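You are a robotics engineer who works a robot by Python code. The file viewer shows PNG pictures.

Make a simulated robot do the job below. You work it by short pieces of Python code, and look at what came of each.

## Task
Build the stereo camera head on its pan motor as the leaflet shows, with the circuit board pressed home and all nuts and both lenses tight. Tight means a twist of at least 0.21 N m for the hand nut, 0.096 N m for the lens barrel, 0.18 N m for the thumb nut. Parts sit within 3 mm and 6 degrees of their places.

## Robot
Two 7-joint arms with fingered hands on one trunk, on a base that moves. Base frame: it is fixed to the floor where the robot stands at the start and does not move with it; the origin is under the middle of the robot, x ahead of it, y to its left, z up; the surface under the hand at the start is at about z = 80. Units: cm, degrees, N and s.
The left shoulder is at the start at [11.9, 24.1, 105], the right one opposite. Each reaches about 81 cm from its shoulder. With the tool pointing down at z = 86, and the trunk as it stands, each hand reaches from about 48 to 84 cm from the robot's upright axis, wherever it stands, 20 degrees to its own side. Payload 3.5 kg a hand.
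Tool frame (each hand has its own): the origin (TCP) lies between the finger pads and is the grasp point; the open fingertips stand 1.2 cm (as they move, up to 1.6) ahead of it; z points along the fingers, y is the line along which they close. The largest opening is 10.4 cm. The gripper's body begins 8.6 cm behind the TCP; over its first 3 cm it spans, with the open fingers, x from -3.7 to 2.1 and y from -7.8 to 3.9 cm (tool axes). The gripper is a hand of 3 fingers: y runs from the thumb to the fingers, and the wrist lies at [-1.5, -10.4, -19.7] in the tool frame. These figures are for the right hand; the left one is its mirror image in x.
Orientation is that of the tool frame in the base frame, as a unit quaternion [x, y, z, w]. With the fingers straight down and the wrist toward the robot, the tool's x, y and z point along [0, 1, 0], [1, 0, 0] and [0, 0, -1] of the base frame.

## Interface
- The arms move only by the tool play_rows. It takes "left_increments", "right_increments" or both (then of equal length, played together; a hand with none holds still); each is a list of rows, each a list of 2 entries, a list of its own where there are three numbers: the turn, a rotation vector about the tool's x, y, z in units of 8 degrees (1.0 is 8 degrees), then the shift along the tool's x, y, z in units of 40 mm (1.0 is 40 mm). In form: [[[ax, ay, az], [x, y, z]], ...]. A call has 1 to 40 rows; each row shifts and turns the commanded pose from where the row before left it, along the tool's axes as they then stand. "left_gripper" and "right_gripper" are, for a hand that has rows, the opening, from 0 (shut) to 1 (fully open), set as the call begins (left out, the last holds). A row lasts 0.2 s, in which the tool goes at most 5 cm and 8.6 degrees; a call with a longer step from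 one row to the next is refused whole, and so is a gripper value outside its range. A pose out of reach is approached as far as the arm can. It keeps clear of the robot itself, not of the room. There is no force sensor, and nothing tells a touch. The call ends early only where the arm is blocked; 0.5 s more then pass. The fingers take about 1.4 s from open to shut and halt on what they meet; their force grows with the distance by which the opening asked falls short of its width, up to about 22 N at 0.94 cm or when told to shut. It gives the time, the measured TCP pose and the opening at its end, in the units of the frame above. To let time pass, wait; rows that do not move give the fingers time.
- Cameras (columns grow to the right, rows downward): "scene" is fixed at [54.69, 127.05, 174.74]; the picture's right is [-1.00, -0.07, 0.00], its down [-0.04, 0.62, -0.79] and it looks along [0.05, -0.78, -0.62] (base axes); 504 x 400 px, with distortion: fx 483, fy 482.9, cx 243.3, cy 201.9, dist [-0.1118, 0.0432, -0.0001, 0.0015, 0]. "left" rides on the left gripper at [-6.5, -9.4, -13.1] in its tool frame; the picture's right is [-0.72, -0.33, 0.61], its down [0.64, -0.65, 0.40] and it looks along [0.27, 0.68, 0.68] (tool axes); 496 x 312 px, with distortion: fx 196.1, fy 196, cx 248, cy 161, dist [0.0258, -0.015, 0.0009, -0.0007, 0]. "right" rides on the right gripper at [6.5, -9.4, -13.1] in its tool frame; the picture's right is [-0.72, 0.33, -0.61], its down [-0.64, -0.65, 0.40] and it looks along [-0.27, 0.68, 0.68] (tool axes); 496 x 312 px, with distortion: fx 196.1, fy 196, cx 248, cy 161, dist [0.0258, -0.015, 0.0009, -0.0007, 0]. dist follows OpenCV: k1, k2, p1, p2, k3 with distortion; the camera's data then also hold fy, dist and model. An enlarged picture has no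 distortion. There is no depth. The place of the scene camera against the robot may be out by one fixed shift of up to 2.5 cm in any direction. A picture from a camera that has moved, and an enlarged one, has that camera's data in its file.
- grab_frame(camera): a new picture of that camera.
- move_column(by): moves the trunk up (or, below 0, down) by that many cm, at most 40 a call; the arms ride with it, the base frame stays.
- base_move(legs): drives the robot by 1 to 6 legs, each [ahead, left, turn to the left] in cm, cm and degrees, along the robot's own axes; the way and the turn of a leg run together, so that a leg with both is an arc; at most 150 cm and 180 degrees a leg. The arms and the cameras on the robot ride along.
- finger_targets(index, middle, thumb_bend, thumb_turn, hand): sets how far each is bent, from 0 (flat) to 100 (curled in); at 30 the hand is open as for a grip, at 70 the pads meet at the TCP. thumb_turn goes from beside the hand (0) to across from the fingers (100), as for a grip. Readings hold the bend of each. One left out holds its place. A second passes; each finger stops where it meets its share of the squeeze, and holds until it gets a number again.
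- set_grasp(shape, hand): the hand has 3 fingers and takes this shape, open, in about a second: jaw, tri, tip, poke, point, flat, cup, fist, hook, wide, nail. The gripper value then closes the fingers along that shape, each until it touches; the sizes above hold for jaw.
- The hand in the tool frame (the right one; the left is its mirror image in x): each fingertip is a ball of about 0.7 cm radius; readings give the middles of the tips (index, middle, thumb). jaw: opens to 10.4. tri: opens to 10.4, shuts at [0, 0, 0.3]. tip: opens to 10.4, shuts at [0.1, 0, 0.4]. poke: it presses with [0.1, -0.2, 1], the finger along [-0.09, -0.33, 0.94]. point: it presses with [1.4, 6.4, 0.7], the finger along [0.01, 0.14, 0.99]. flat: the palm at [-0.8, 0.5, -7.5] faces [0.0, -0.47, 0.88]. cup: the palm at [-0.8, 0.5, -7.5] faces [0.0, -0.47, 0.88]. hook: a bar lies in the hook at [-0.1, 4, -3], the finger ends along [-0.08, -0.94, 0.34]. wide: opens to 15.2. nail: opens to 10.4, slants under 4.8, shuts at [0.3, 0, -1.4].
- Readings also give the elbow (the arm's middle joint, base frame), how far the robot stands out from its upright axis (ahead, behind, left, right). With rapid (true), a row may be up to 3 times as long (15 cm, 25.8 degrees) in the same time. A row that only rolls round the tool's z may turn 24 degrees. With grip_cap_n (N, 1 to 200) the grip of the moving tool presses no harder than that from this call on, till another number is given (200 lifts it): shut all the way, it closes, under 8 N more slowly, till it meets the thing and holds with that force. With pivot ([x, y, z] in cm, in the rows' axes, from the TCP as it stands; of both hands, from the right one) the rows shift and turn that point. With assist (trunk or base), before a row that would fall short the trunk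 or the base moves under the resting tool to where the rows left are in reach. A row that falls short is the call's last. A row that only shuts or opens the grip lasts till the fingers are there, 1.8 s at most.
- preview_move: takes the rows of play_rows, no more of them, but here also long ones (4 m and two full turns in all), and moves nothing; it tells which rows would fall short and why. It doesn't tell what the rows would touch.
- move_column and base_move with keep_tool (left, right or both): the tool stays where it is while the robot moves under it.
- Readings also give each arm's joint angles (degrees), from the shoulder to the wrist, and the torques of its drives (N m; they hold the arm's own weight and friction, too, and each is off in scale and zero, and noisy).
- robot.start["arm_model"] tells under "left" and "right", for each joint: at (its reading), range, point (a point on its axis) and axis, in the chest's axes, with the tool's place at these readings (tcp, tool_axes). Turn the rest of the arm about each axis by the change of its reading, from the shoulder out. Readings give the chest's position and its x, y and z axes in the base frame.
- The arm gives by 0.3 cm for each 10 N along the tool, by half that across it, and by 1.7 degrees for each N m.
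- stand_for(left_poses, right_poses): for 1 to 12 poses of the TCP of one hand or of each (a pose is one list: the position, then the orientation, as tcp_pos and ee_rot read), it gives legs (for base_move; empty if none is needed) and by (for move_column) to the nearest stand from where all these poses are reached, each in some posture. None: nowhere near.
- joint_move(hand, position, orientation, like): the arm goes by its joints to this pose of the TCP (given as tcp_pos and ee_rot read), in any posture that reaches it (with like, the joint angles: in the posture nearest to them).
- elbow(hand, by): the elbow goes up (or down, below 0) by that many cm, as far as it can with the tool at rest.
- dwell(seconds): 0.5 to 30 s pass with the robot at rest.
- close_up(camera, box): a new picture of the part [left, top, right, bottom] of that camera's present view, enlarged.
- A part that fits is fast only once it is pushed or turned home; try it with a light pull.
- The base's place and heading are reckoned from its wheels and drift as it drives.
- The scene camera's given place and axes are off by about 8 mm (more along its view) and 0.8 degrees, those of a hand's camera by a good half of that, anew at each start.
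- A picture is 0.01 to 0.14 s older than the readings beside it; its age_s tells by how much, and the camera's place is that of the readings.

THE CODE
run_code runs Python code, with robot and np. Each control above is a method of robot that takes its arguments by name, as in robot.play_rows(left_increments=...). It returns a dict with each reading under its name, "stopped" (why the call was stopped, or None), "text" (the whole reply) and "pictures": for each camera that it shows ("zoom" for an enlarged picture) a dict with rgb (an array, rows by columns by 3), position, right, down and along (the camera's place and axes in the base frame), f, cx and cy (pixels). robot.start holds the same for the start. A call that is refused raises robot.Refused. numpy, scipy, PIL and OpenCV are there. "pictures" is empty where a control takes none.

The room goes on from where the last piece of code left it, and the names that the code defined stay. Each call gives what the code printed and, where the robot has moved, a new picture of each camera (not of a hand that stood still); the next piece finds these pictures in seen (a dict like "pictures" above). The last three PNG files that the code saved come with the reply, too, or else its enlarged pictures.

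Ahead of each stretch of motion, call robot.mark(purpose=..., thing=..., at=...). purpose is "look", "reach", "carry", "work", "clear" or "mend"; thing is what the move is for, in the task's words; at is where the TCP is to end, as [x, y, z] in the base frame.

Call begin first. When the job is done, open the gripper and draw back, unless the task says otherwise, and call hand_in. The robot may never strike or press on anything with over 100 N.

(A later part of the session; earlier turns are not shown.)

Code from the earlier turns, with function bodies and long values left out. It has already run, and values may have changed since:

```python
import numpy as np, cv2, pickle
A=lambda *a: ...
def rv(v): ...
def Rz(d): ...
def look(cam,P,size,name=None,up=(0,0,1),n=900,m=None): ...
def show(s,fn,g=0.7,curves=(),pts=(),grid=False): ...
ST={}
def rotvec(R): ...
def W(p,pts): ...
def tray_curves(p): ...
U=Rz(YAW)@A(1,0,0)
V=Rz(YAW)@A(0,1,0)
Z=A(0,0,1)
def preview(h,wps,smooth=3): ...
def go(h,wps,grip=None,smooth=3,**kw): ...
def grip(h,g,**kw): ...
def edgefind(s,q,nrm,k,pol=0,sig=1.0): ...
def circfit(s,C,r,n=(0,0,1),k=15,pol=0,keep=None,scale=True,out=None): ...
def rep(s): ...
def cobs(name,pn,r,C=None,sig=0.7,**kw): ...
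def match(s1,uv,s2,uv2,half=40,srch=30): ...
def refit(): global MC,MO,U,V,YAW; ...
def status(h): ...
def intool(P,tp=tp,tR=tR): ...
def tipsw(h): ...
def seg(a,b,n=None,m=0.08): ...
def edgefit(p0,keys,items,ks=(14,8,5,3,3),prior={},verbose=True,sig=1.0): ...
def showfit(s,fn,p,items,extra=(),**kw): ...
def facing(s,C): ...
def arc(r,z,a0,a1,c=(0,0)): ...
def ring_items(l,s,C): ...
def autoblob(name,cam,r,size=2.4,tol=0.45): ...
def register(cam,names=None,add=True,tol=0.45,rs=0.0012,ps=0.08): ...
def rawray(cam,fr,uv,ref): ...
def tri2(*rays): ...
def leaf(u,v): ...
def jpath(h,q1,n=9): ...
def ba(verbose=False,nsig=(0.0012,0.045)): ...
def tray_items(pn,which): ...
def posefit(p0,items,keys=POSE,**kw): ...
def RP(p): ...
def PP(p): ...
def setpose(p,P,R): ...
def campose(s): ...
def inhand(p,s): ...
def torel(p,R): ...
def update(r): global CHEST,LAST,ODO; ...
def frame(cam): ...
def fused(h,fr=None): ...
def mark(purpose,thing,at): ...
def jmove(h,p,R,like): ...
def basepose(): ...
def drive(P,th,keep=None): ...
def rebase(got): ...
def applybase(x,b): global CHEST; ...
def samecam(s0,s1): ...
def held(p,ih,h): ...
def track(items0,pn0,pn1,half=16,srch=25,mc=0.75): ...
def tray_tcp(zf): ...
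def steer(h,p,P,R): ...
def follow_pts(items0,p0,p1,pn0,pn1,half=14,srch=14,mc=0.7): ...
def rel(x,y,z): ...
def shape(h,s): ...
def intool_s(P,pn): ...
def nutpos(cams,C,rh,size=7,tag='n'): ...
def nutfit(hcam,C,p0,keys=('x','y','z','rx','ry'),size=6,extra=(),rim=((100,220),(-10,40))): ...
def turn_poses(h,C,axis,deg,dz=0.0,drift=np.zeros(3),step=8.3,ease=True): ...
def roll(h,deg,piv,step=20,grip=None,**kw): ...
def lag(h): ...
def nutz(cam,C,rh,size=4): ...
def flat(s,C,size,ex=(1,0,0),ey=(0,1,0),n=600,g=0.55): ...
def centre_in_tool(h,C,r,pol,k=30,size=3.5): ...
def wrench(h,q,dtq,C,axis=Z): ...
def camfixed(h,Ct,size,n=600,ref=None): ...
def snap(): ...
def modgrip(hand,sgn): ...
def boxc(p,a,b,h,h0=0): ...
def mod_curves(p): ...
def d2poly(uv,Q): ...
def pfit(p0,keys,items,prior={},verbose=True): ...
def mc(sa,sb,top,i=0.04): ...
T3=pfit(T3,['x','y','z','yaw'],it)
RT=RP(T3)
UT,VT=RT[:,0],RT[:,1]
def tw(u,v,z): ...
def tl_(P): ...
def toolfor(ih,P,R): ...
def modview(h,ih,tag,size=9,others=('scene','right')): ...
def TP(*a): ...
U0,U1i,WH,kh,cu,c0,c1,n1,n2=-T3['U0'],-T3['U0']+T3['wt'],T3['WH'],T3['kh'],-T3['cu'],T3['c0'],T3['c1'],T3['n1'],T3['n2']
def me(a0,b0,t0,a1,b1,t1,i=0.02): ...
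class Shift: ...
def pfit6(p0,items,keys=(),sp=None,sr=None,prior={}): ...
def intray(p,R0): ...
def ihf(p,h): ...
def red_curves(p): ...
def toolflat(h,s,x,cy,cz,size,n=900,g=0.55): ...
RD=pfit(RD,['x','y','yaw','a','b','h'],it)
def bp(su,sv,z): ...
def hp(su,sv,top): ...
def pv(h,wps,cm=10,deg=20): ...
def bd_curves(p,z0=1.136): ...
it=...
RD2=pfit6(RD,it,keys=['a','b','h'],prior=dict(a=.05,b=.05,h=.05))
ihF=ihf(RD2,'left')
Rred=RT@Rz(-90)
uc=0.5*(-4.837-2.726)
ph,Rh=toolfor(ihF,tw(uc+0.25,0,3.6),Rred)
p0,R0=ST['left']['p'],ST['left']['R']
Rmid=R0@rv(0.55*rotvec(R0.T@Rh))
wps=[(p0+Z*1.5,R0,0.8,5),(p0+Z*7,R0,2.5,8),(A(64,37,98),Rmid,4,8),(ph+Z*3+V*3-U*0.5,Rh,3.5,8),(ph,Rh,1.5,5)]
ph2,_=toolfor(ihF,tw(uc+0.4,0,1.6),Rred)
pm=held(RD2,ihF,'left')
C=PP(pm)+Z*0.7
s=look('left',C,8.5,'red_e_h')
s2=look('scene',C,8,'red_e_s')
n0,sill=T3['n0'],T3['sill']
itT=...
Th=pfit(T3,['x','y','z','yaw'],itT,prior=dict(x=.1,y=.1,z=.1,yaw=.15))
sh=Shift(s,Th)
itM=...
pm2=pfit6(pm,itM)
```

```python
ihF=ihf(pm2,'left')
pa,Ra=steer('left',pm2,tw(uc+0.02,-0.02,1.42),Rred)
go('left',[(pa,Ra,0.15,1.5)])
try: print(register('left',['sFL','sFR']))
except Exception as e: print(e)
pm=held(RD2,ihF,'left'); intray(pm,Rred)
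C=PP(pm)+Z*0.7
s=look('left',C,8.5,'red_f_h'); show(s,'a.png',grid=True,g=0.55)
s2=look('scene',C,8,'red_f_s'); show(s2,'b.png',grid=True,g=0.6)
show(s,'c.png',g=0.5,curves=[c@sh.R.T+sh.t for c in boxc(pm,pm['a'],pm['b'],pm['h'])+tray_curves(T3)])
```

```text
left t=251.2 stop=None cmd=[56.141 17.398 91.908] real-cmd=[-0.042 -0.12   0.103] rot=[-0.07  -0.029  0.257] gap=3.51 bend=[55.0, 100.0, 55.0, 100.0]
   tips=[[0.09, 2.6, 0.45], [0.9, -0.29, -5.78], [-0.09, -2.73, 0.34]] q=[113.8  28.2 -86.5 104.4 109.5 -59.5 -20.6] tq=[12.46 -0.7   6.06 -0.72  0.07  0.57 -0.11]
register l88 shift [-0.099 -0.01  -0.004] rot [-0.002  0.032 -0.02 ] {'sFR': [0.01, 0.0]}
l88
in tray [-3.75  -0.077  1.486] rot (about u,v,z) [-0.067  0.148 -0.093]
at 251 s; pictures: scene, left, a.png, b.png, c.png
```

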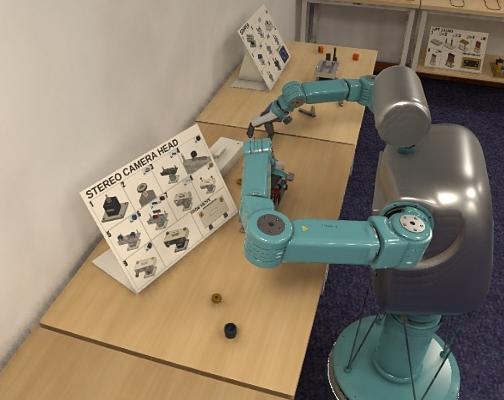

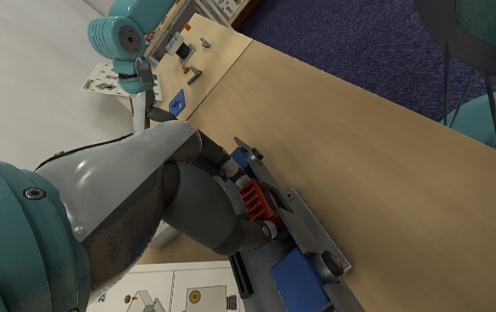

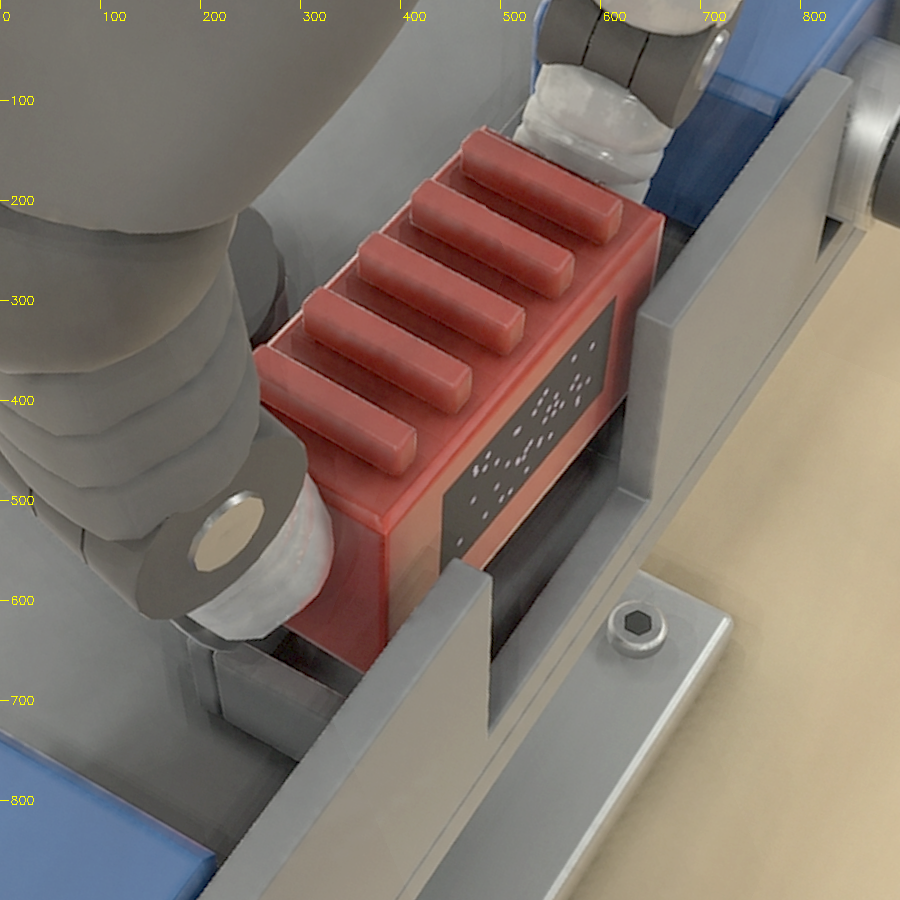

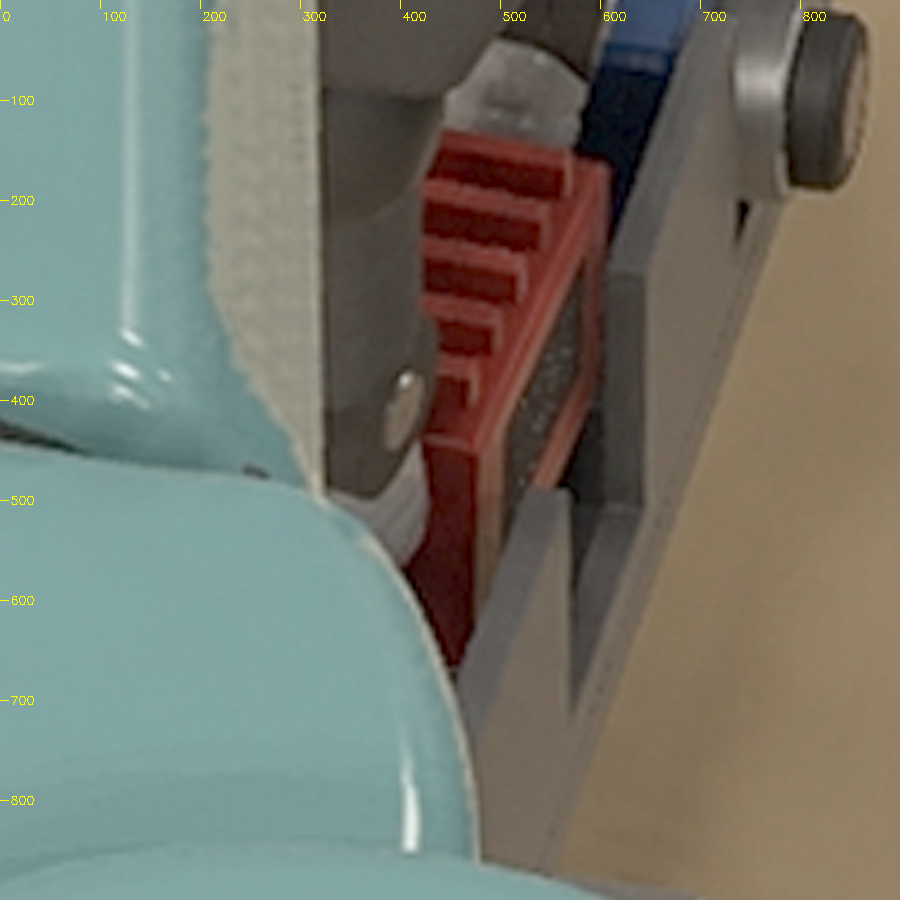

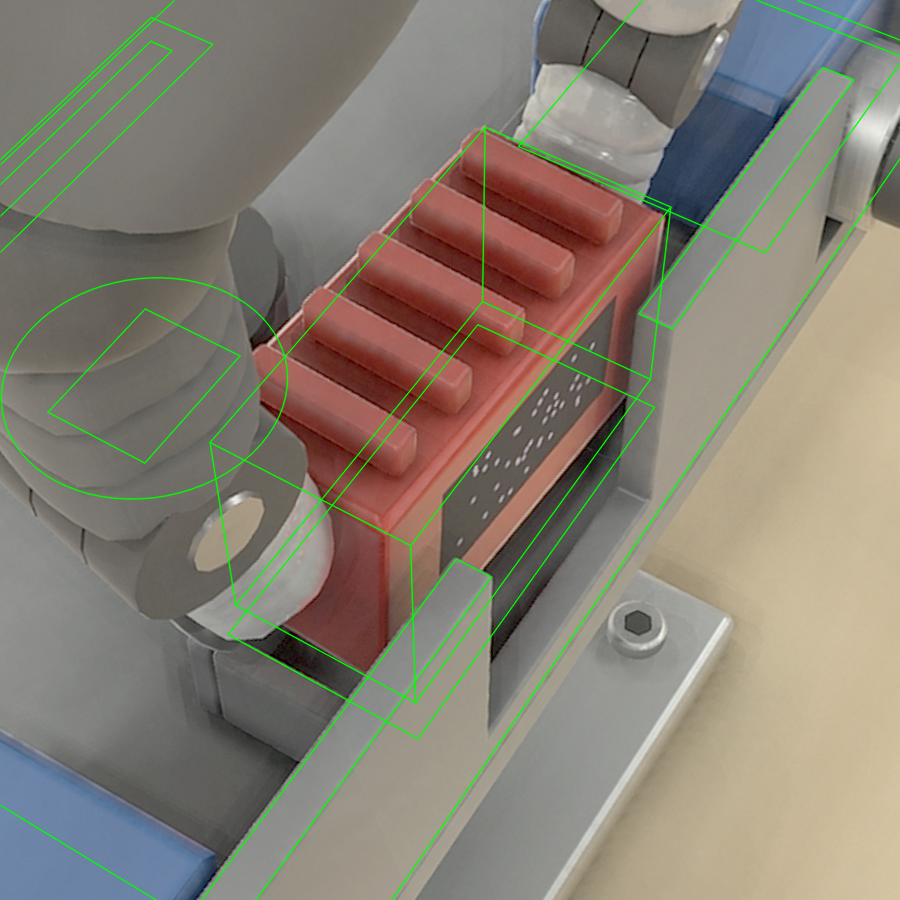

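```python
itT=[(s,TP(U0,n0,WH),[(490,576)],3),(s,TP(U1i,n0,WH),[(457,559)],3),(s,TP(U0,-n0,WH),[(670,328)],3),(s,TP(U1i,-n0,WH),[(637,313)],3),(s,TP(U0,n0,sill),[(489,735)],3),(s,TP(U0,-n0,sill),[(649,499)],3),(s,TP(U1i,-n0,sill),[(617,486)],3),(s,TP(U0,-n1,WH),[(852,79)],3),(s,TP(U1i,-n1,WH),[(822,69)],3),
(s,[[U1i,2,WH],[U1i,6,WH]],[(210,888),(380,660)],2),(s,[[-2.7,T3['mv'],kh],[-4.8,T3['mv'],kh]],[(280,657),(345,696)],3)]
Th=pfit(T3,['x','y','z','yaw'],itT,prior=dict(x=.1,y=.1,z=.1,yaw=.15)); print('tray seen by hand cam - T3',tl_(PP(Th)))
sh=Shift(s,Th)
itM=[(sh,mc(-1,-1,1,.03),[(384,526)],3),(sh,mc(1,-1,1,.02),[(664,215)],3),(sh,mc(1,1,1,.02),[(486,128)],3),(sh,me(-1,1,1,1,1,1,.01),[(270,341),(455,154)],2),(sh,me(-1,-1,1,-1,-1,0,.03),[(386,630)],2),(sh,me(1,-1,1,1,-1,0,.01),[(655,280)],2),
(sh,me(-1,-1,0,1,-1,0,.01),[(487,566),(622,400)],2),(sh,me(-1,-1,0,-1,1,0,.01),[(292,628),(365,671)],2),
(s2,mc(1,-1,1,.02),[(606,166)],4),(s2,mc(-1,-1,1,.02),[(475,446)],4),(s2,me(-1,-1,0,1,-1,0),[(592,402),(553,487)],3),(s2,me(-1,-1,1,-1,-1,0,.03),[(475,600)],4)]
pm2=pfit6(pm,itM,keys=['a','b'],prior=dict(a=.03,b=.03)); intray(pm2,Rred)
show(s,'a.png',g=0.5,curves=[c@sh.R.T+sh.t for c in boxc(pm2,pm2['a'],pm2['b'],pm2['h'])+tray_curves(T3)])
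print(tl_(tipsw('left')))
print(np.round(tl_(W(pm2,[[sa*pm2['a'],sb*pm2['b'],0] for sa in(-1,1) for sb in (-1,1)])),2))
```

```text
{'x': (59.479, 0.012), 'y': (16.679, 0.038), 'z': (88.187, 0.048), 'yaw': (-12.381, 0.112)} res [-0.4, -0.1, 0.3, 0.2, -0.3, -0.3, -0.2, -0.3, 0.8, 1.1, 0.1, 0.8, -0.7, 1.3, 0.3, -0.4, 0.6, 0.3, 0.5, 0.2, -1.5, -0.5, -0.0, -0.5, 0.4, -0.9]
tray seen by hand cam - T3 [[ 0.009 -0.049  0.043]]
dx [ 0.17  -0.025  0.036  0.846 -1.2   -2.901  2.187  0.996] sd [0.022 0.048 0.063 0.546 0.483 0.292 0.02  0.01 ] res [-0.6, -0.0, 0.5, 0.7, 0.0, 0.7, 0.1, -0.4, 0.1, -0.5, 0.2, -1.0, -0.2, 0.6, -0.1, 0.0, -0.3, -0.2, 0.1, 0.0, -0.9, -0.5, 0.2]
in tray [-3.578 -0.065  1.521] rot (about u,v,z) [ 1.019 -0.842 -2.993]
[[-3.507 -2.782  3.428]
 [-2.617  0.076  9.662]
 [-3.309  2.548  3.514]]
[[-4.46  2.17  1.55]
 [-2.47  2.07  1.58]
 [-4.69 -2.2   1.47]
 [-2.7  -2.3   1.5 ]]
at 251 s; pictures: a.png
```

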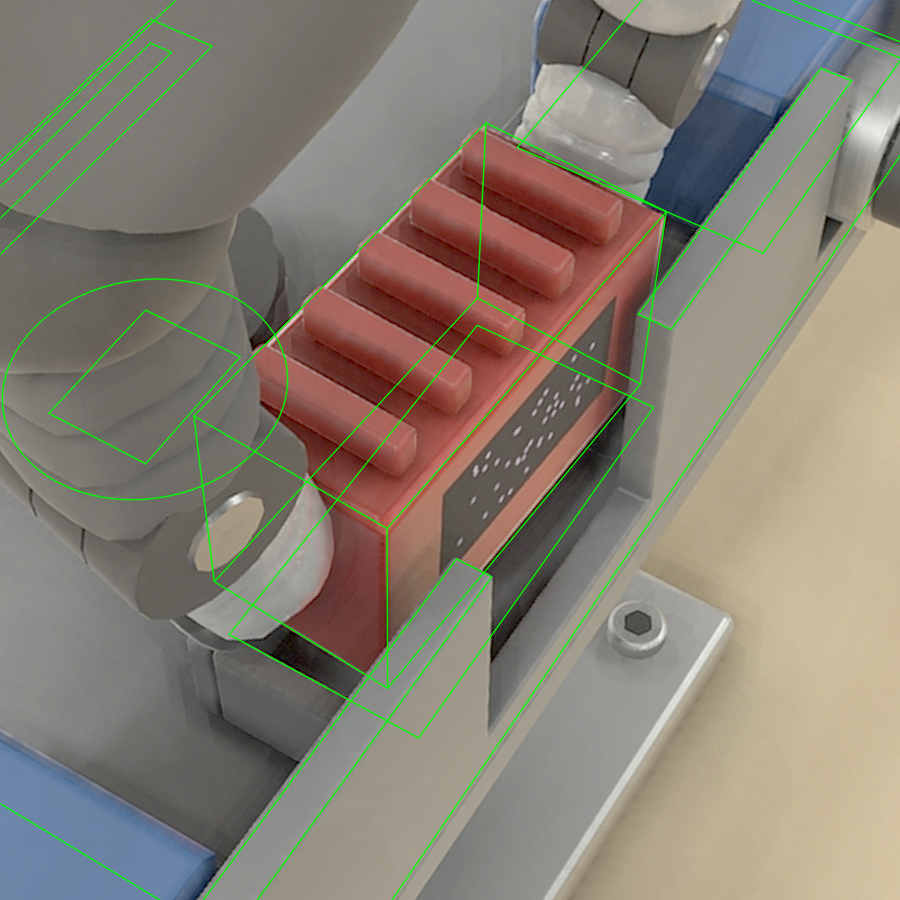

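```python
RD2=dict(pm2); ihF=ihf(pm2,'left')
Rt=rv(np.radians(RT@A(0.5,-0.3,-0.3)))@Rred
pa,Ra=steer('left',pm2,tw(uc-0.08,0.0,1.36),Rt)
go('left',[(pa,Ra,0.12,1.2)])
try: print(register('left',['sFL','sFR']))
except Exception as e: print(e)
pm=held(RD2,ihF,'left'); intray(pm,Rred)
C=PP(pm)+Z*0.7
s=look('left',C,8.5,'red_g_h'); show(s,'a.png',grid=True,g=0.55)
s2=look('scene',C,8,'red_g_s'); show(s2,'b.png',grid=True,g=0.6,curves=boxc(pm,pm['a'],pm['b'],pm['h']))
show(s,'c.png',g=0.5,curves=[c@sh.R.T+sh.t for c in boxc(pm,pm['a'],pm['b'],pm['h'])+tray_curves(T3)])
```

```text
left t=252.4 stop=None cmd=[55.904 17.546 91.745] real-cmd=[ 0.115 -0.046  0.022] rot=[-0.09  -0.234  0.316] gap=3.56 bend=[55.0, 100.0, 57.0, 100.0]
   tips=[[0.06, 2.44, 0.46], [0.9, -0.29, -5.78], [0.08, -2.7, 0.27]] q=[113.9  29.4 -87.1 106.4 107.7 -57.8 -16.7] tq=[11.97 -0.5   5.68  0.74  0.51  0.52 -0.02]
register l89 shift [-0.121 -0.066  0.027] rot [-0.026  0.037 -0.027] {'sFR': [0.01, -0.0]}
l89
in tray [-3.723  0.105  1.278] rot (about u,v,z) [ 0.521 -0.504 -0.241]
at 252 s; pictures: scene, a.png, b.png, c.png
```

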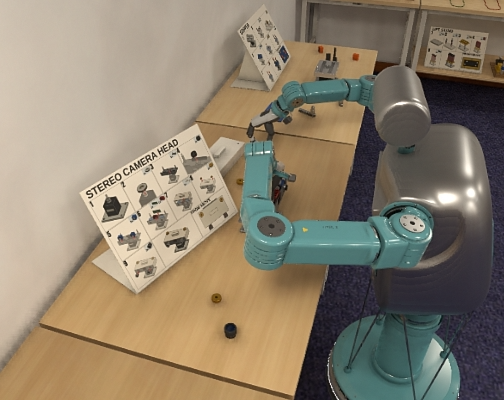

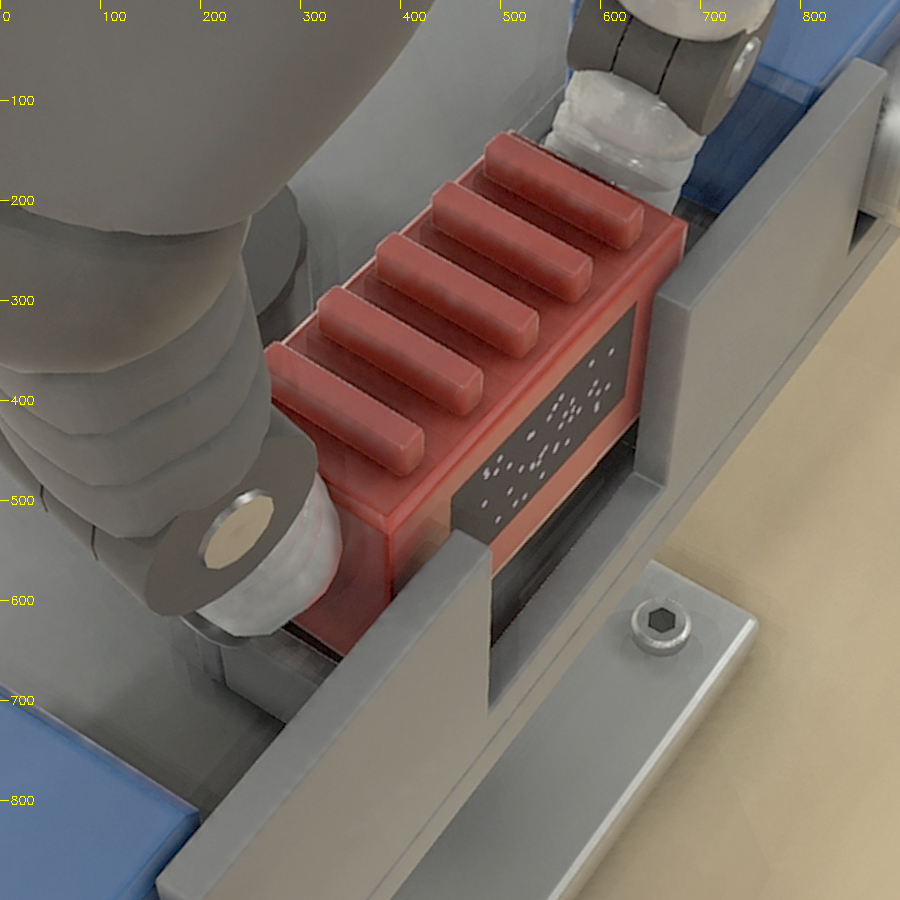

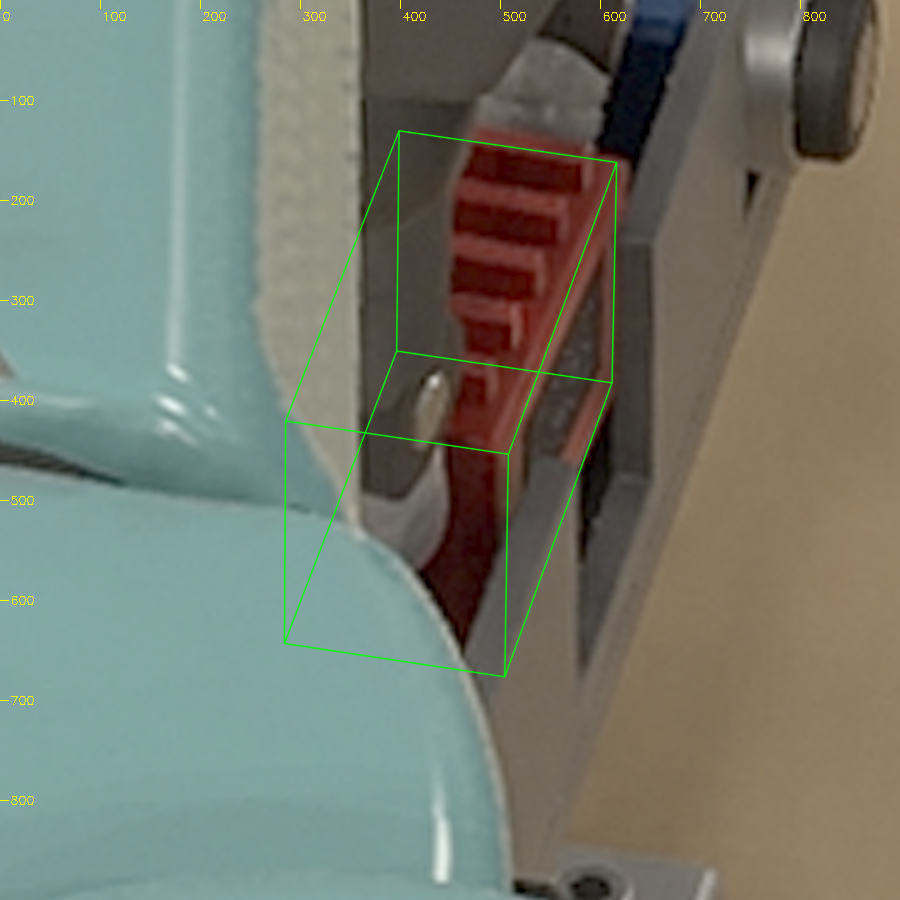

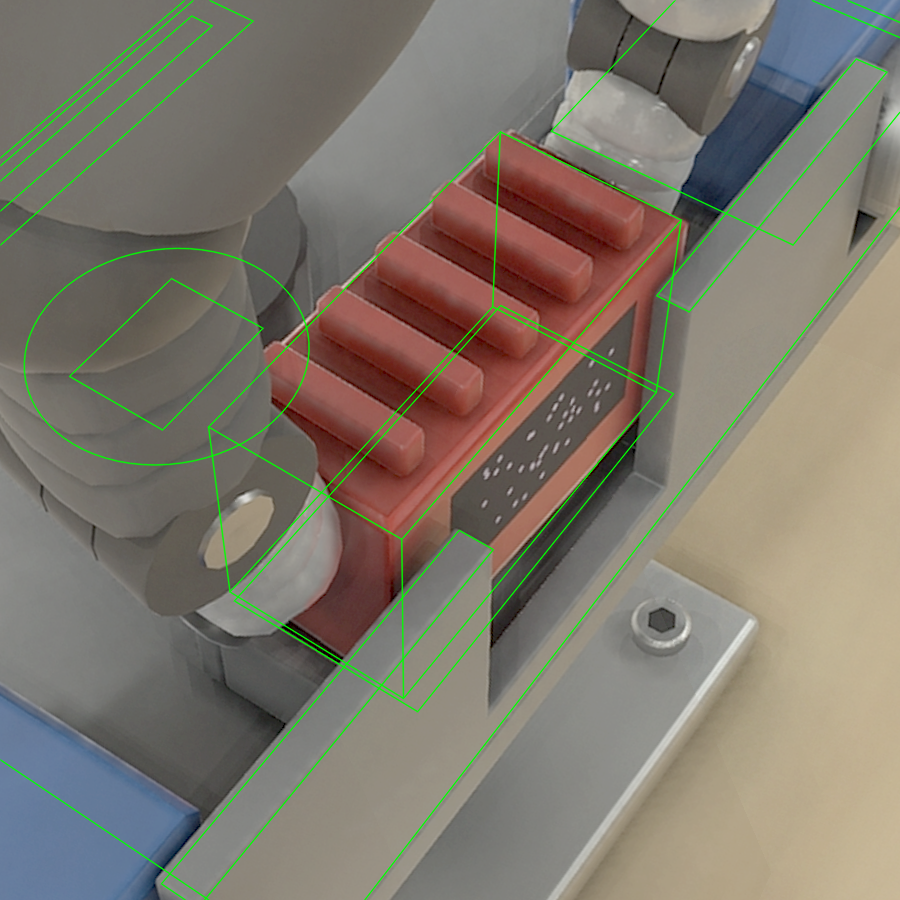

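```python
itT=[(s,TP(U0,n0,WH),[(490,548)],3),(s,TP(U1i,n0,WH),[(457,528)],3),(s,TP(U0,-n0,WH),[(689,308)],3),(s,TP(U1i,-n0,WH),[(658,293)],3),(s,TP(U0,n0,sill),[(488,708)],3),(s,TP(U0,-n0,sill),[(664,487)],3),(s,TP(U1i,-n0,sill),[(634,472)],3),(s,TP(U0,-n1,WH),[(886,72)],3),(s,TP(U1i,-n1,WH),[(855,58)],3),(s,TP(U1i,n1,WH),[(158,881)],3),
(s,[[-2.7,T3['mv'],kh],[-4.8,T3['mv'],kh]],[(287,629),(335,661)],3)]
Th=pfit(T3,['x','y','z','yaw'],itT,prior=dict(x=.1,y=.1,z=.1,yaw=.15)); print('tray seen by hand cam - T3',tl_(PP(Th)))
sh=Shift(s,Th)
itM=[(sh,mc(-1,-1,1,.03),[(389,526)],3),(sh,mc(1,-1,1,.02),[(687,224)],3),(sh,mc(1,1,1,.02),[(511,130)],3),(sh,me(-1,1,1,1,1,1,.01),[(285,339),(480,155)],2),(sh,me(-1,-1,1,-1,-1,0,.03),[(390,590)],2),
(sh,me(-1,-1,0,1,-1,0,.01),[(497,573),(635,421)],2),(sh,me(-1,-1,0,-1,1,0,.01),[(298,622),(342,655)],2),
(s2,mc(1,-1,1,.02),[(628,163)],4),(s2,mc(-1,-1,1,.02),[(495,445)],4),(s2,me(-1,-1,0,1,-1,0),[(607,402),(575,460)],3)]
pm2=pfit6(pm,itM); intray(pm2,Rred)
print(tl_(tipsw('left')))
print(np.round(tl_(W(pm2,[[sa*pm2['a'],sb*pm2['b'],z] for z in (0,1.9) for sa in(-1,1) for sb in (-1,1)])),2))
```

```text
{'x': (59.49, 0.012), 'y': (16.674, 0.03), 'z': (88.193, 0.039), 'yaw': (-12.393, 0.125)} res [-0.6, 0.0, -0.2, -0.2, 0.4, -0.8, 0.9, -0.4, 0.3, -0.2, -0.0, 1.6, -0.3, 1.7, 0.1, 0.4, -0.0, 0.1, -0.6, -0.3, -0.9, -0.0, 0.1, -0.5, 0.5, -1.0]
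tray seen by hand cam - T3 [[ 0.02  -0.051  0.048]]
dx [ 0.005 -0.022  0.067  0.099 -0.45  -2.464] sd [0.018 0.034 0.042 0.454 0.506 0.265] res [-0.3, -0.3, 0.4, 0.6, -0.6, 0.3, 0.8, -0.9, 0.1, 0.7, 0.4, 0.9, -0.5, 0.9, 0.1, -0.3, -0.6, -0.2, -2.1]
in tray [-3.714  0.084  1.345] rot (about u,v,z) [ 0.703 -0.933 -2.704]
[[-3.537 -2.427  3.196]
 [-2.725  0.366  9.411]
 [-3.401  2.713  3.319]]
[[-4.61  2.32  1.36]
 [-2.62  2.22  1.39]
 [-4.81 -2.05  1.3 ]
 [-2.82 -2.15  1.33]
 [-4.64  2.29  3.26]
 [-2.65  2.2   3.29]
 [-4.84 -2.08  3.2 ]
 [-2.85 -2.17  3.23]]
at 252 s; pictures: none, as the robot has not moved
```

```python
ihF=ihf(pm2,'left')
Rt=rv(np.radians(RT@A(0.3,-0.5,0.4)))@Rred
pa,Ra=steer('left',pm2,tw(-4.837+0.995-0.01,0.0,1.33),Rt)
go('left',[(pa,Ra,0.12,1.2)])
try: print(register('left',['sFL','sFR']))
except Exception as e: print(e)
pm=held(RD2,ihF,'left'); intray(pm,Rred); print(tl_(tipsw('left')))
C=PP(pm)+Z*0.7
s=look('left',C,8.5,'red_h_h'); show(s,'a.png',grid=True,g=0.55)
s2=look('scene',C,8,'red_h_s'); show(s2,'b.png',grid=True,g=0.6,curves=boxc(pm,pm['a'],pm['b'],pm['h']))
show(s,'c.png',g=0.5,curves=[c@sh.R.T+sh.t for c in boxc(pm,pm['a'],pm['b'],pm['h'])+tray_curves(T3)])
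```

```text
left t=253.6 stop=None cmd=[55.773 17.508 91.73 ] real-cmd=[ 0.091 -0.091  0.074] rot=[ 0.106 -0.276  0.137] gap=3.6 bend=[55.0, 100.0, 57.0, 100.0]
   tips=[[0.06, 2.44, 0.46], [0.9, -0.29, -5.78], [0.08, -2.76, 0.3]] q=[114.4  29.8 -87.6 107.7 106.  -56.6 -12.4] tq=[12.47 -1.06  5.43  1.06  0.64  0.7   0.01]
register l90 shift [-0.096 -0.008  0.014] rot [-0.005  0.03  -0.026] {'sFL': [-0.0, -0.0], 'sFR': [0.01, -0.0]}
l90
in tray [-3.867 -0.047  1.382] rot (about u,v,z) [ 0.484 -0.501  0.219]
[[-3.549 -2.539  3.241]
 [-2.835  0.319  9.44 ]
 [-3.675  2.662  3.312]]
at 254 s; pictures: scene, a.png, b.png, c.png
```

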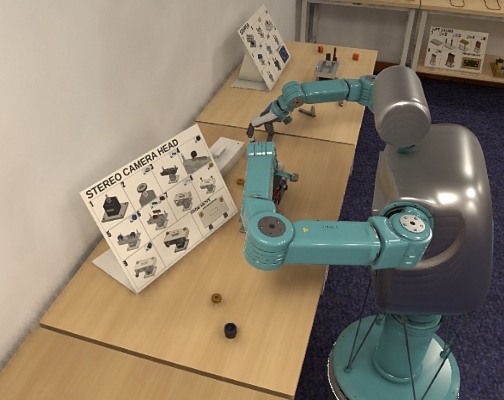

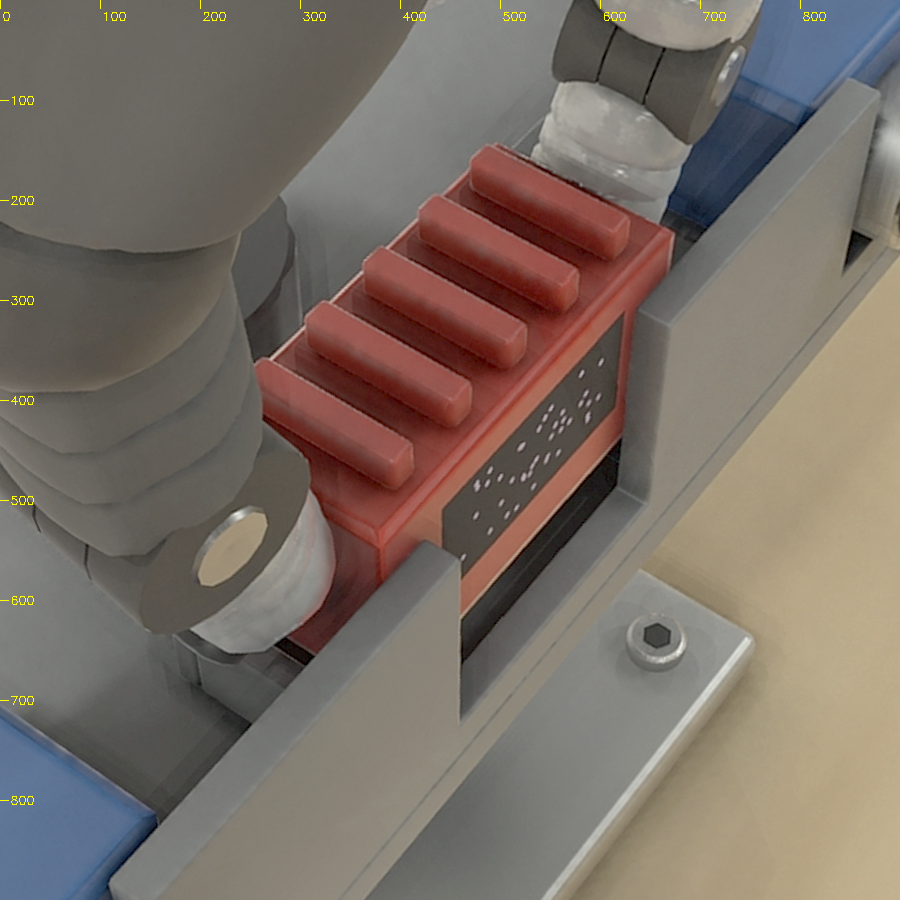

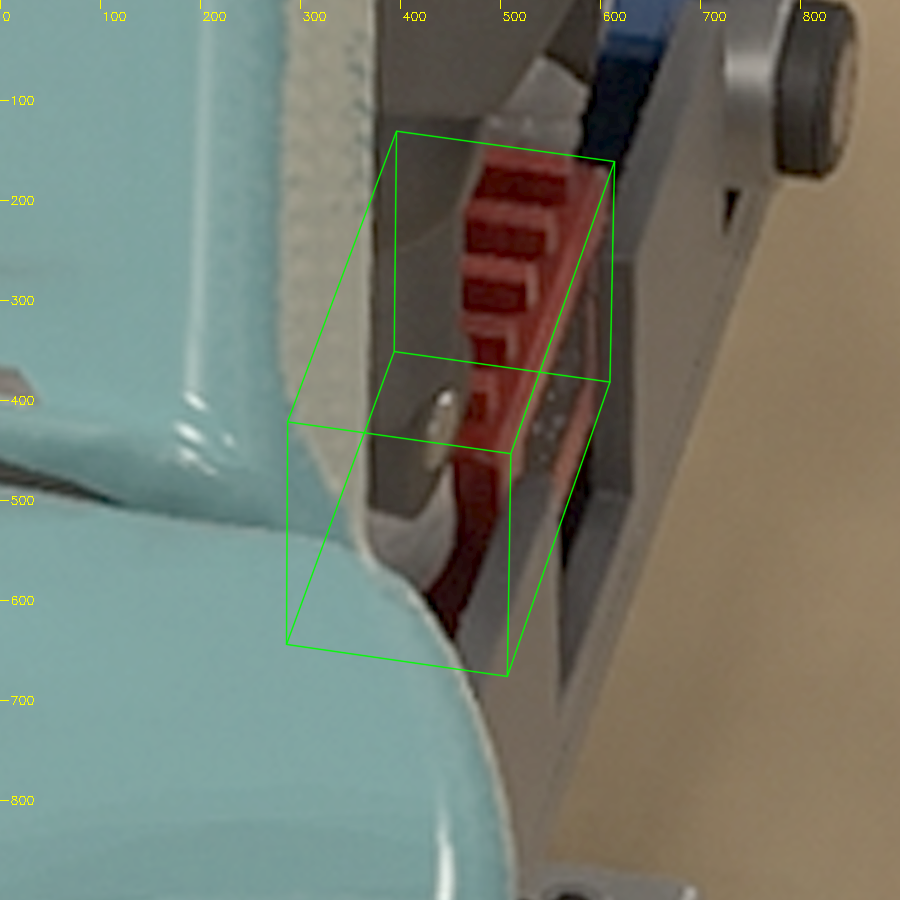

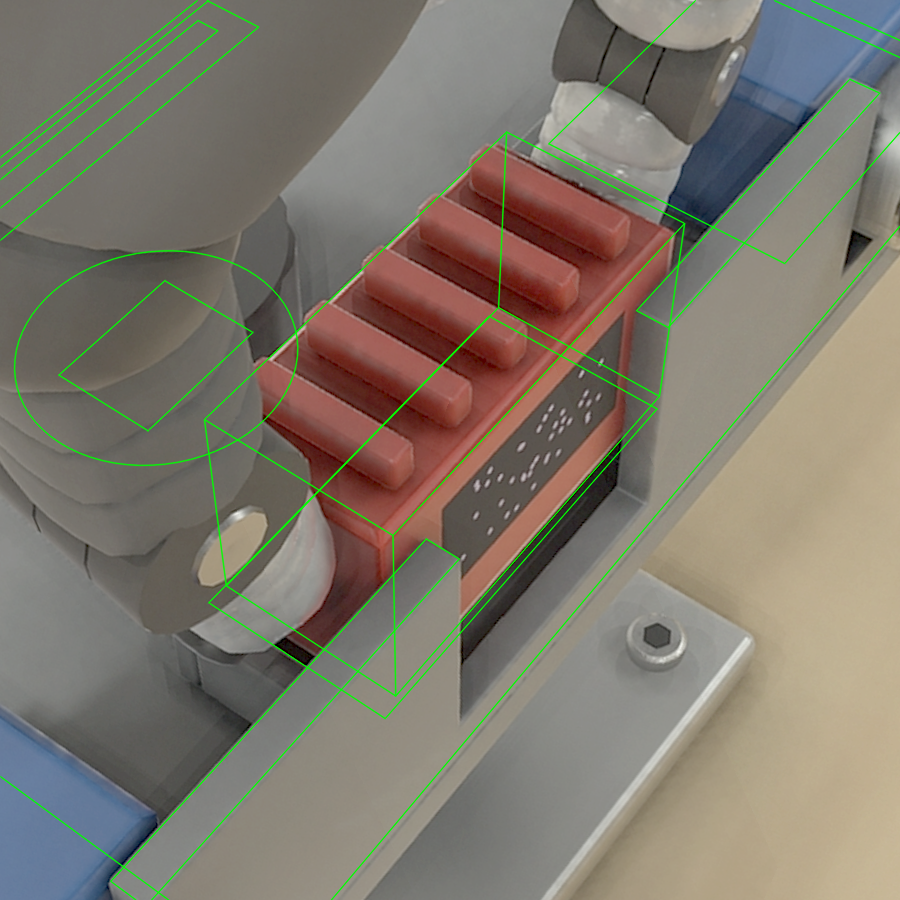

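```python
itT=[(s,TP(U0,n0,WH),[(460,560)],3),(s,TP(U1i,n0,WH),[(427,540)],3),(s,TP(U0,-n0,WH),[(669,324)],3),(s,TP(U1i,-n0,WH),[(638,309)],3),(s,TP(U0,n0,sill),[(460,722)],3),(s,TP(U0,-n0,sill),[(647,503)],3),(s,TP(U1i,-n0,sill),[(617,487)],3),(s,TP(U0,-n1,WH),[(880,94)],3),(s,TP(U1i,-n1,WH),[(849,79)],3),(s,TP(U1i,n1,WH),[(110,881)],3),
(s,[[-2.7,T3['mv'],kh],[-4.8,T3['mv'],kh]],[(280,650),(302,665)],3)]
Th=pfit(T3,['x','y','z','yaw'],itT,prior=dict(x=.1,y=.1,z=.1,yaw=.15)); print('tray seen by hand cam - T3',tl_(PP(Th)))
sh=Shift(s,Th)
itM=[(sh,mc(-1,-1,1,.03),[(381,542)],3),(sh,mc(1,-1,1,.02),[(672,232)],3),(sh,mc(1,1,1,.02),[(498,145)],3),(sh,me(-1,1,1,1,1,1,.01),[(272,355),(468,170)],2),
(sh,me(-1,-1,0,1,-1,0,.01),[(466,610),(618,440)],2),(sh,me(-1,-1,0,-1,1,0,.01),[(290,638),(315,652)],2),
(s2,mc(1,-1,1,.02),[(607,172)],4),(s2,mc(-1,-1,1,.02),[(502,466)],4),(s2,me(-1,-1,0,1,-1,0),[(588,428),(557,505)],3)]
pm2=pfit6(pm,itM,sr=1.5); intray(pm2,Rred)
print(np.round(tl_(W(pm2,[[sa*pm2['a'],sb*pm2['b'],z] for z in (0,1.9) for sa in(-1,1) for sb in (-1,1)])),2))
sz=look('left',tw(-3.9,2.25,1.3),3,'red_z'); show(sz,'a.png',g=0.5)
```

```text
{'x': (59.476, 0.013), 'y': (16.696, 0.03), 'z': (88.201, 0.04), 'yaw': (-12.313, 0.116)} res [0.0, -0.0, 0.1, 0.0, 0.1, -1.3, 0.4, -0.7, 0.4, 0.5, 0.1, 1.3, -0.4, 1.4, 0.1, 0.3, -0.2, -0.1, -0.5, -0.8, -0.2, 0.0, -0.1, -0.3, 0.6, -0.5]
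tray seen by hand cam - T3 [[ 0.002 -0.032  0.056]]
dx [ 0.065  0.045 -0.066 -0.219  0.073 -0.292] sd [0.016 0.031 0.04  0.431 0.448 0.29 ] res [-0.1, 0.0, -0.2, -0.2, -0.4, 0.9, -0.4, 0.0, -0.2, 0.4, -0.2, 0.8, 0.6, -0.3, 0.7, 0.5, 0.4, -0.8, -0.1, 0.0, -0.2]
in tray [-3.812  0.011  1.316] rot (about u,v,z) [ 0.253 -0.477 -0.073]
[[-4.81  2.2   1.32]
 [-2.81  2.2   1.33]
 [-4.81 -2.17  1.3 ]
 [-2.82 -2.18  1.31]
 [-4.82  2.19  3.22]
 [-2.83  2.19  3.23]
 [-4.83 -2.18  3.2 ]
 [-2.83 -2.19  3.21]]
at 254 s; pictures: a.png
```

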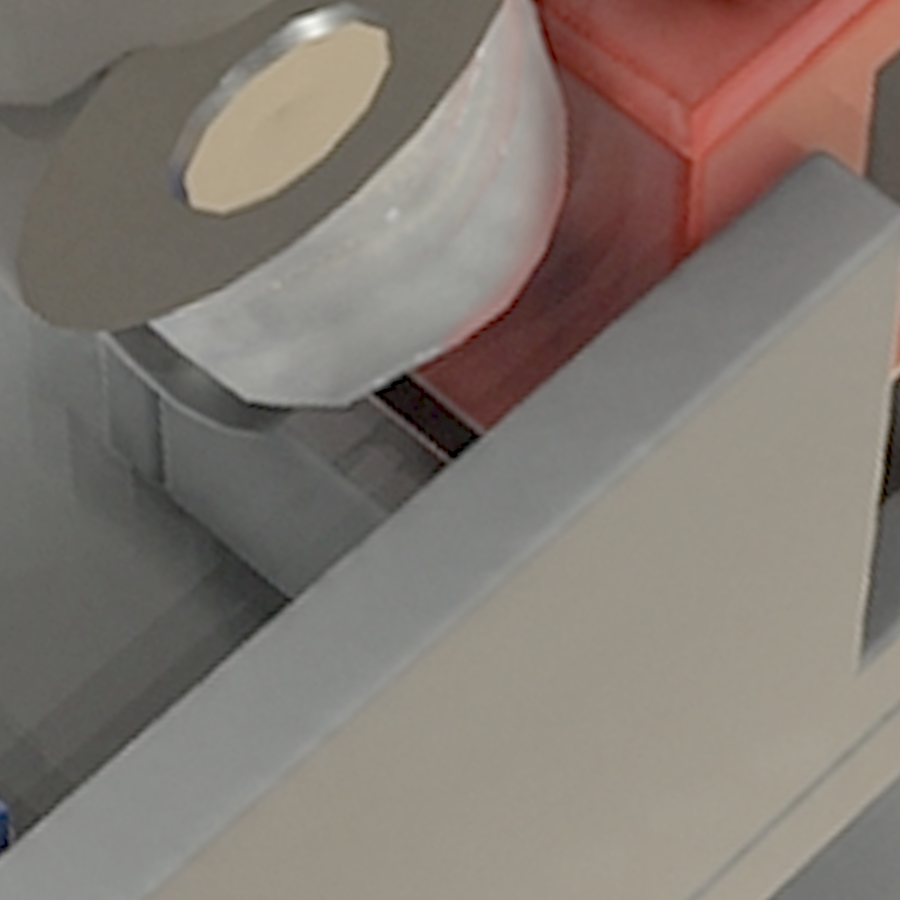

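```python
ihF=ihf(pm2,'left')
p0,R0=ST['left']['p'],ST['left']['R']
go('left',[(p0-Z*0.6+UT*0.03,R0,0.15,1.2)])
pm=held(RD2,ihF,'left'); intray(pm,Rred); print(tl_(tipsw('left')))
try: print(register('left',['sFL','sFR']))
except Exception as e: print(e)
C=PP(pm)+Z*1.2
s=look('left',C,8.5,'red_i_h'); show(s,'a.png',g=0.55,curves=[c@sh.R.T+sh.t for c in boxc(pm,pm['a'],pm['b'],pm['h'])])
s2=look('scene',C,8,'red_i_s'); show(s2,'b.png',g=0.6,curves=boxc(pm,pm['a'],pm['b'],pm['h']))
```

```text
left t=255.2 stop=None cmd=[55.802 17.501 91.13 ] real-cmd=[ 0.075 -0.09   0.147] rot=[ 0.085 -0.329  0.064] gap=3.69 bend=[56.0, 100.0, 57.0, 100.0]
   tips=[[-0.11, 2.54, 0.36], [0.9, -0.29, -5.78], [0.08, -2.76, 0.3]] q=[113.9  29.7 -87.9 107.8 105.4 -56.2 -12.5] tq=[11.26 -1.84  5.16  0.84  0.61  0.52  0.01]
in tray [-3.796  0.007  0.789] rot (about u,v,z) [ 0.244 -0.533 -0.145]
[[-3.706 -2.645  2.815]
 [-2.827  0.315  8.914]
 [-3.657  2.659  2.785]]
register l91 shift [-0.093 -0.076  0.056] rot [-0.041  0.028 -0.002] {'sFL': [0.0, 0.01], 'sFR': [-0.0, -0.01]}
l91
at 255 s; pictures: scene, left, a.png, b.png
```

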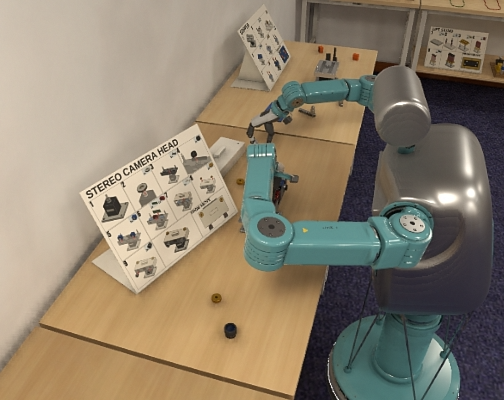

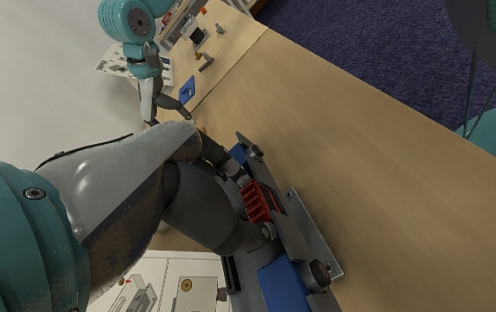

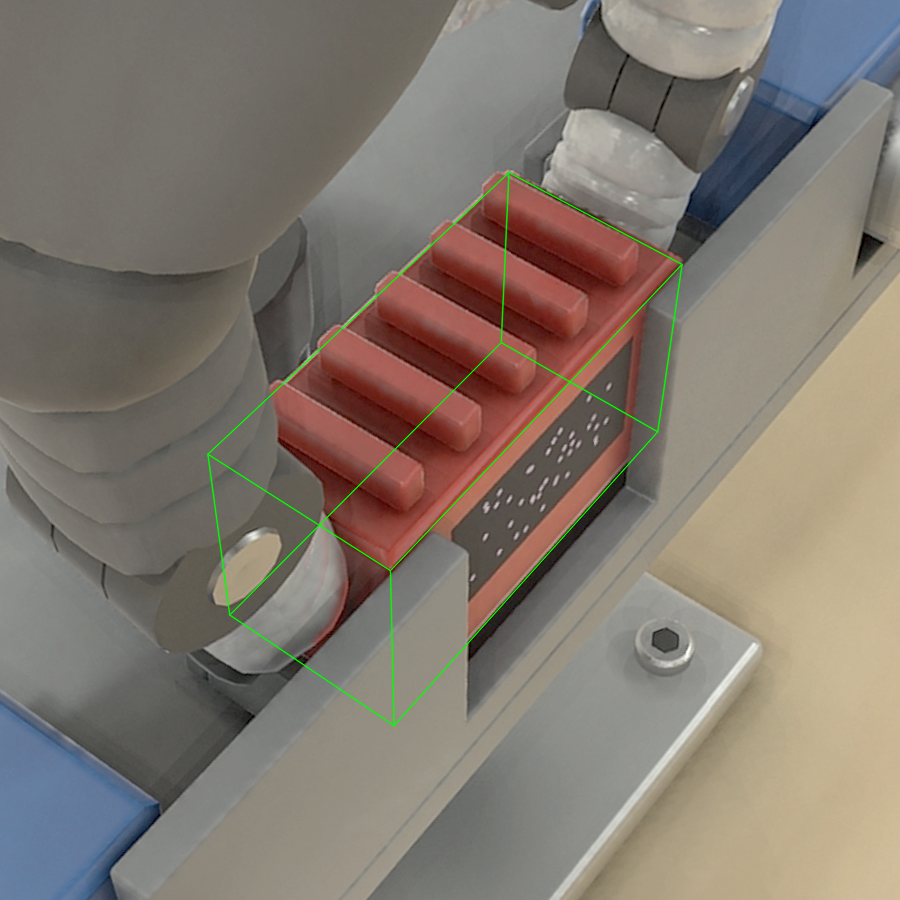

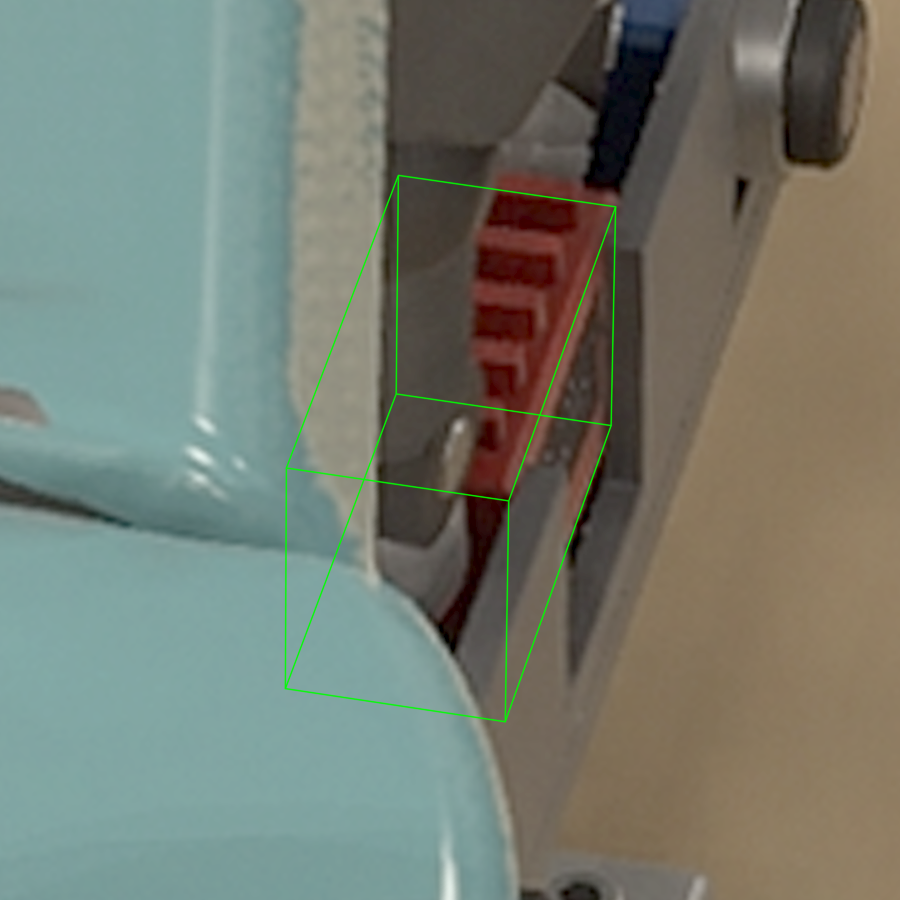

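```python
p0,R0=ST['left']['p'],ST['left']['R']
go('left',[(p0-Z*0.72+UT*0.05,R0,0.2,1.2)])
pm=held(RD2,ihF,'left'); intray(pm,Rred)
mark('clear','projector',p0+Z*4)
grip('left',0.445)
print(tl_(tipsw('left')))
pm=setpose(RD2,tw(uc,0,0.0),Rred); C=PP(pm)+Z*1.8
try: print(register('left',['sFL','sFR']))
except Exception as e: print(e)
s=look('left',C,9.5,'red_j_h'); show(s,'a.png',g=0.55,curves=[c@sh.R.T+sh.t for c in boxc(pm,pm['a'],pm['b'],pm['h'])])
```

```text
left t=256.6 stop=None cmd=[55.851 17.491 90.41 ] real-cmd=[ 0.091 -0.145  0.086] rot=[ 0.092 -0.355 -0.053] gap=3.76 bend=[56.0, 100.0, 55.0, 100.0]
   tips=[[0.09, 2.5, 0.4], [0.9, -0.29, -5.78], [-0.05, -2.76, 0.34]] q=[113.   29.7 -88.3 107.9 104.5 -55.6 -12.7] tq=[11.31 -1.54  5.    1.01  0.5   0.59  0.03]
in tray [-3.717 -0.041  0.008] rot (about u,v,z) [ 0.256 -0.557 -0.263]
left t=257.9 stop=None cmd=[55.851 17.491 90.41 ] real-cmd=[-0.034 -0.024  0.058] rot=[ 0.061 -0.237  0.062] gap=4.61 bend=[52.0, 96.0, 51.0, 100.0]
   tips=[[0.03, 3.05, 0.46], [0.92, -0.42, -5.04], [-0.07, -3.03, 0.31]] q=[113.   29.9 -88.4 108.2 104.4 -55.5 -12.4] tq=[12.65 -0.48  5.71 -0.37 -0.06  0.63 -0.11]
[[-3.622 -3.11   1.918]
 [-2.866  0.479  7.361]
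 [-3.885  2.967  1.958]]
register l92 shift [-0.126 -0.043  0.002] rot [-0.017  0.038 -0.013] {'sFL': [0.0, 0.01], 'sFR': [0.0, -0.0]}
l92
at 258 s; pictures: scene, left, a.png
```

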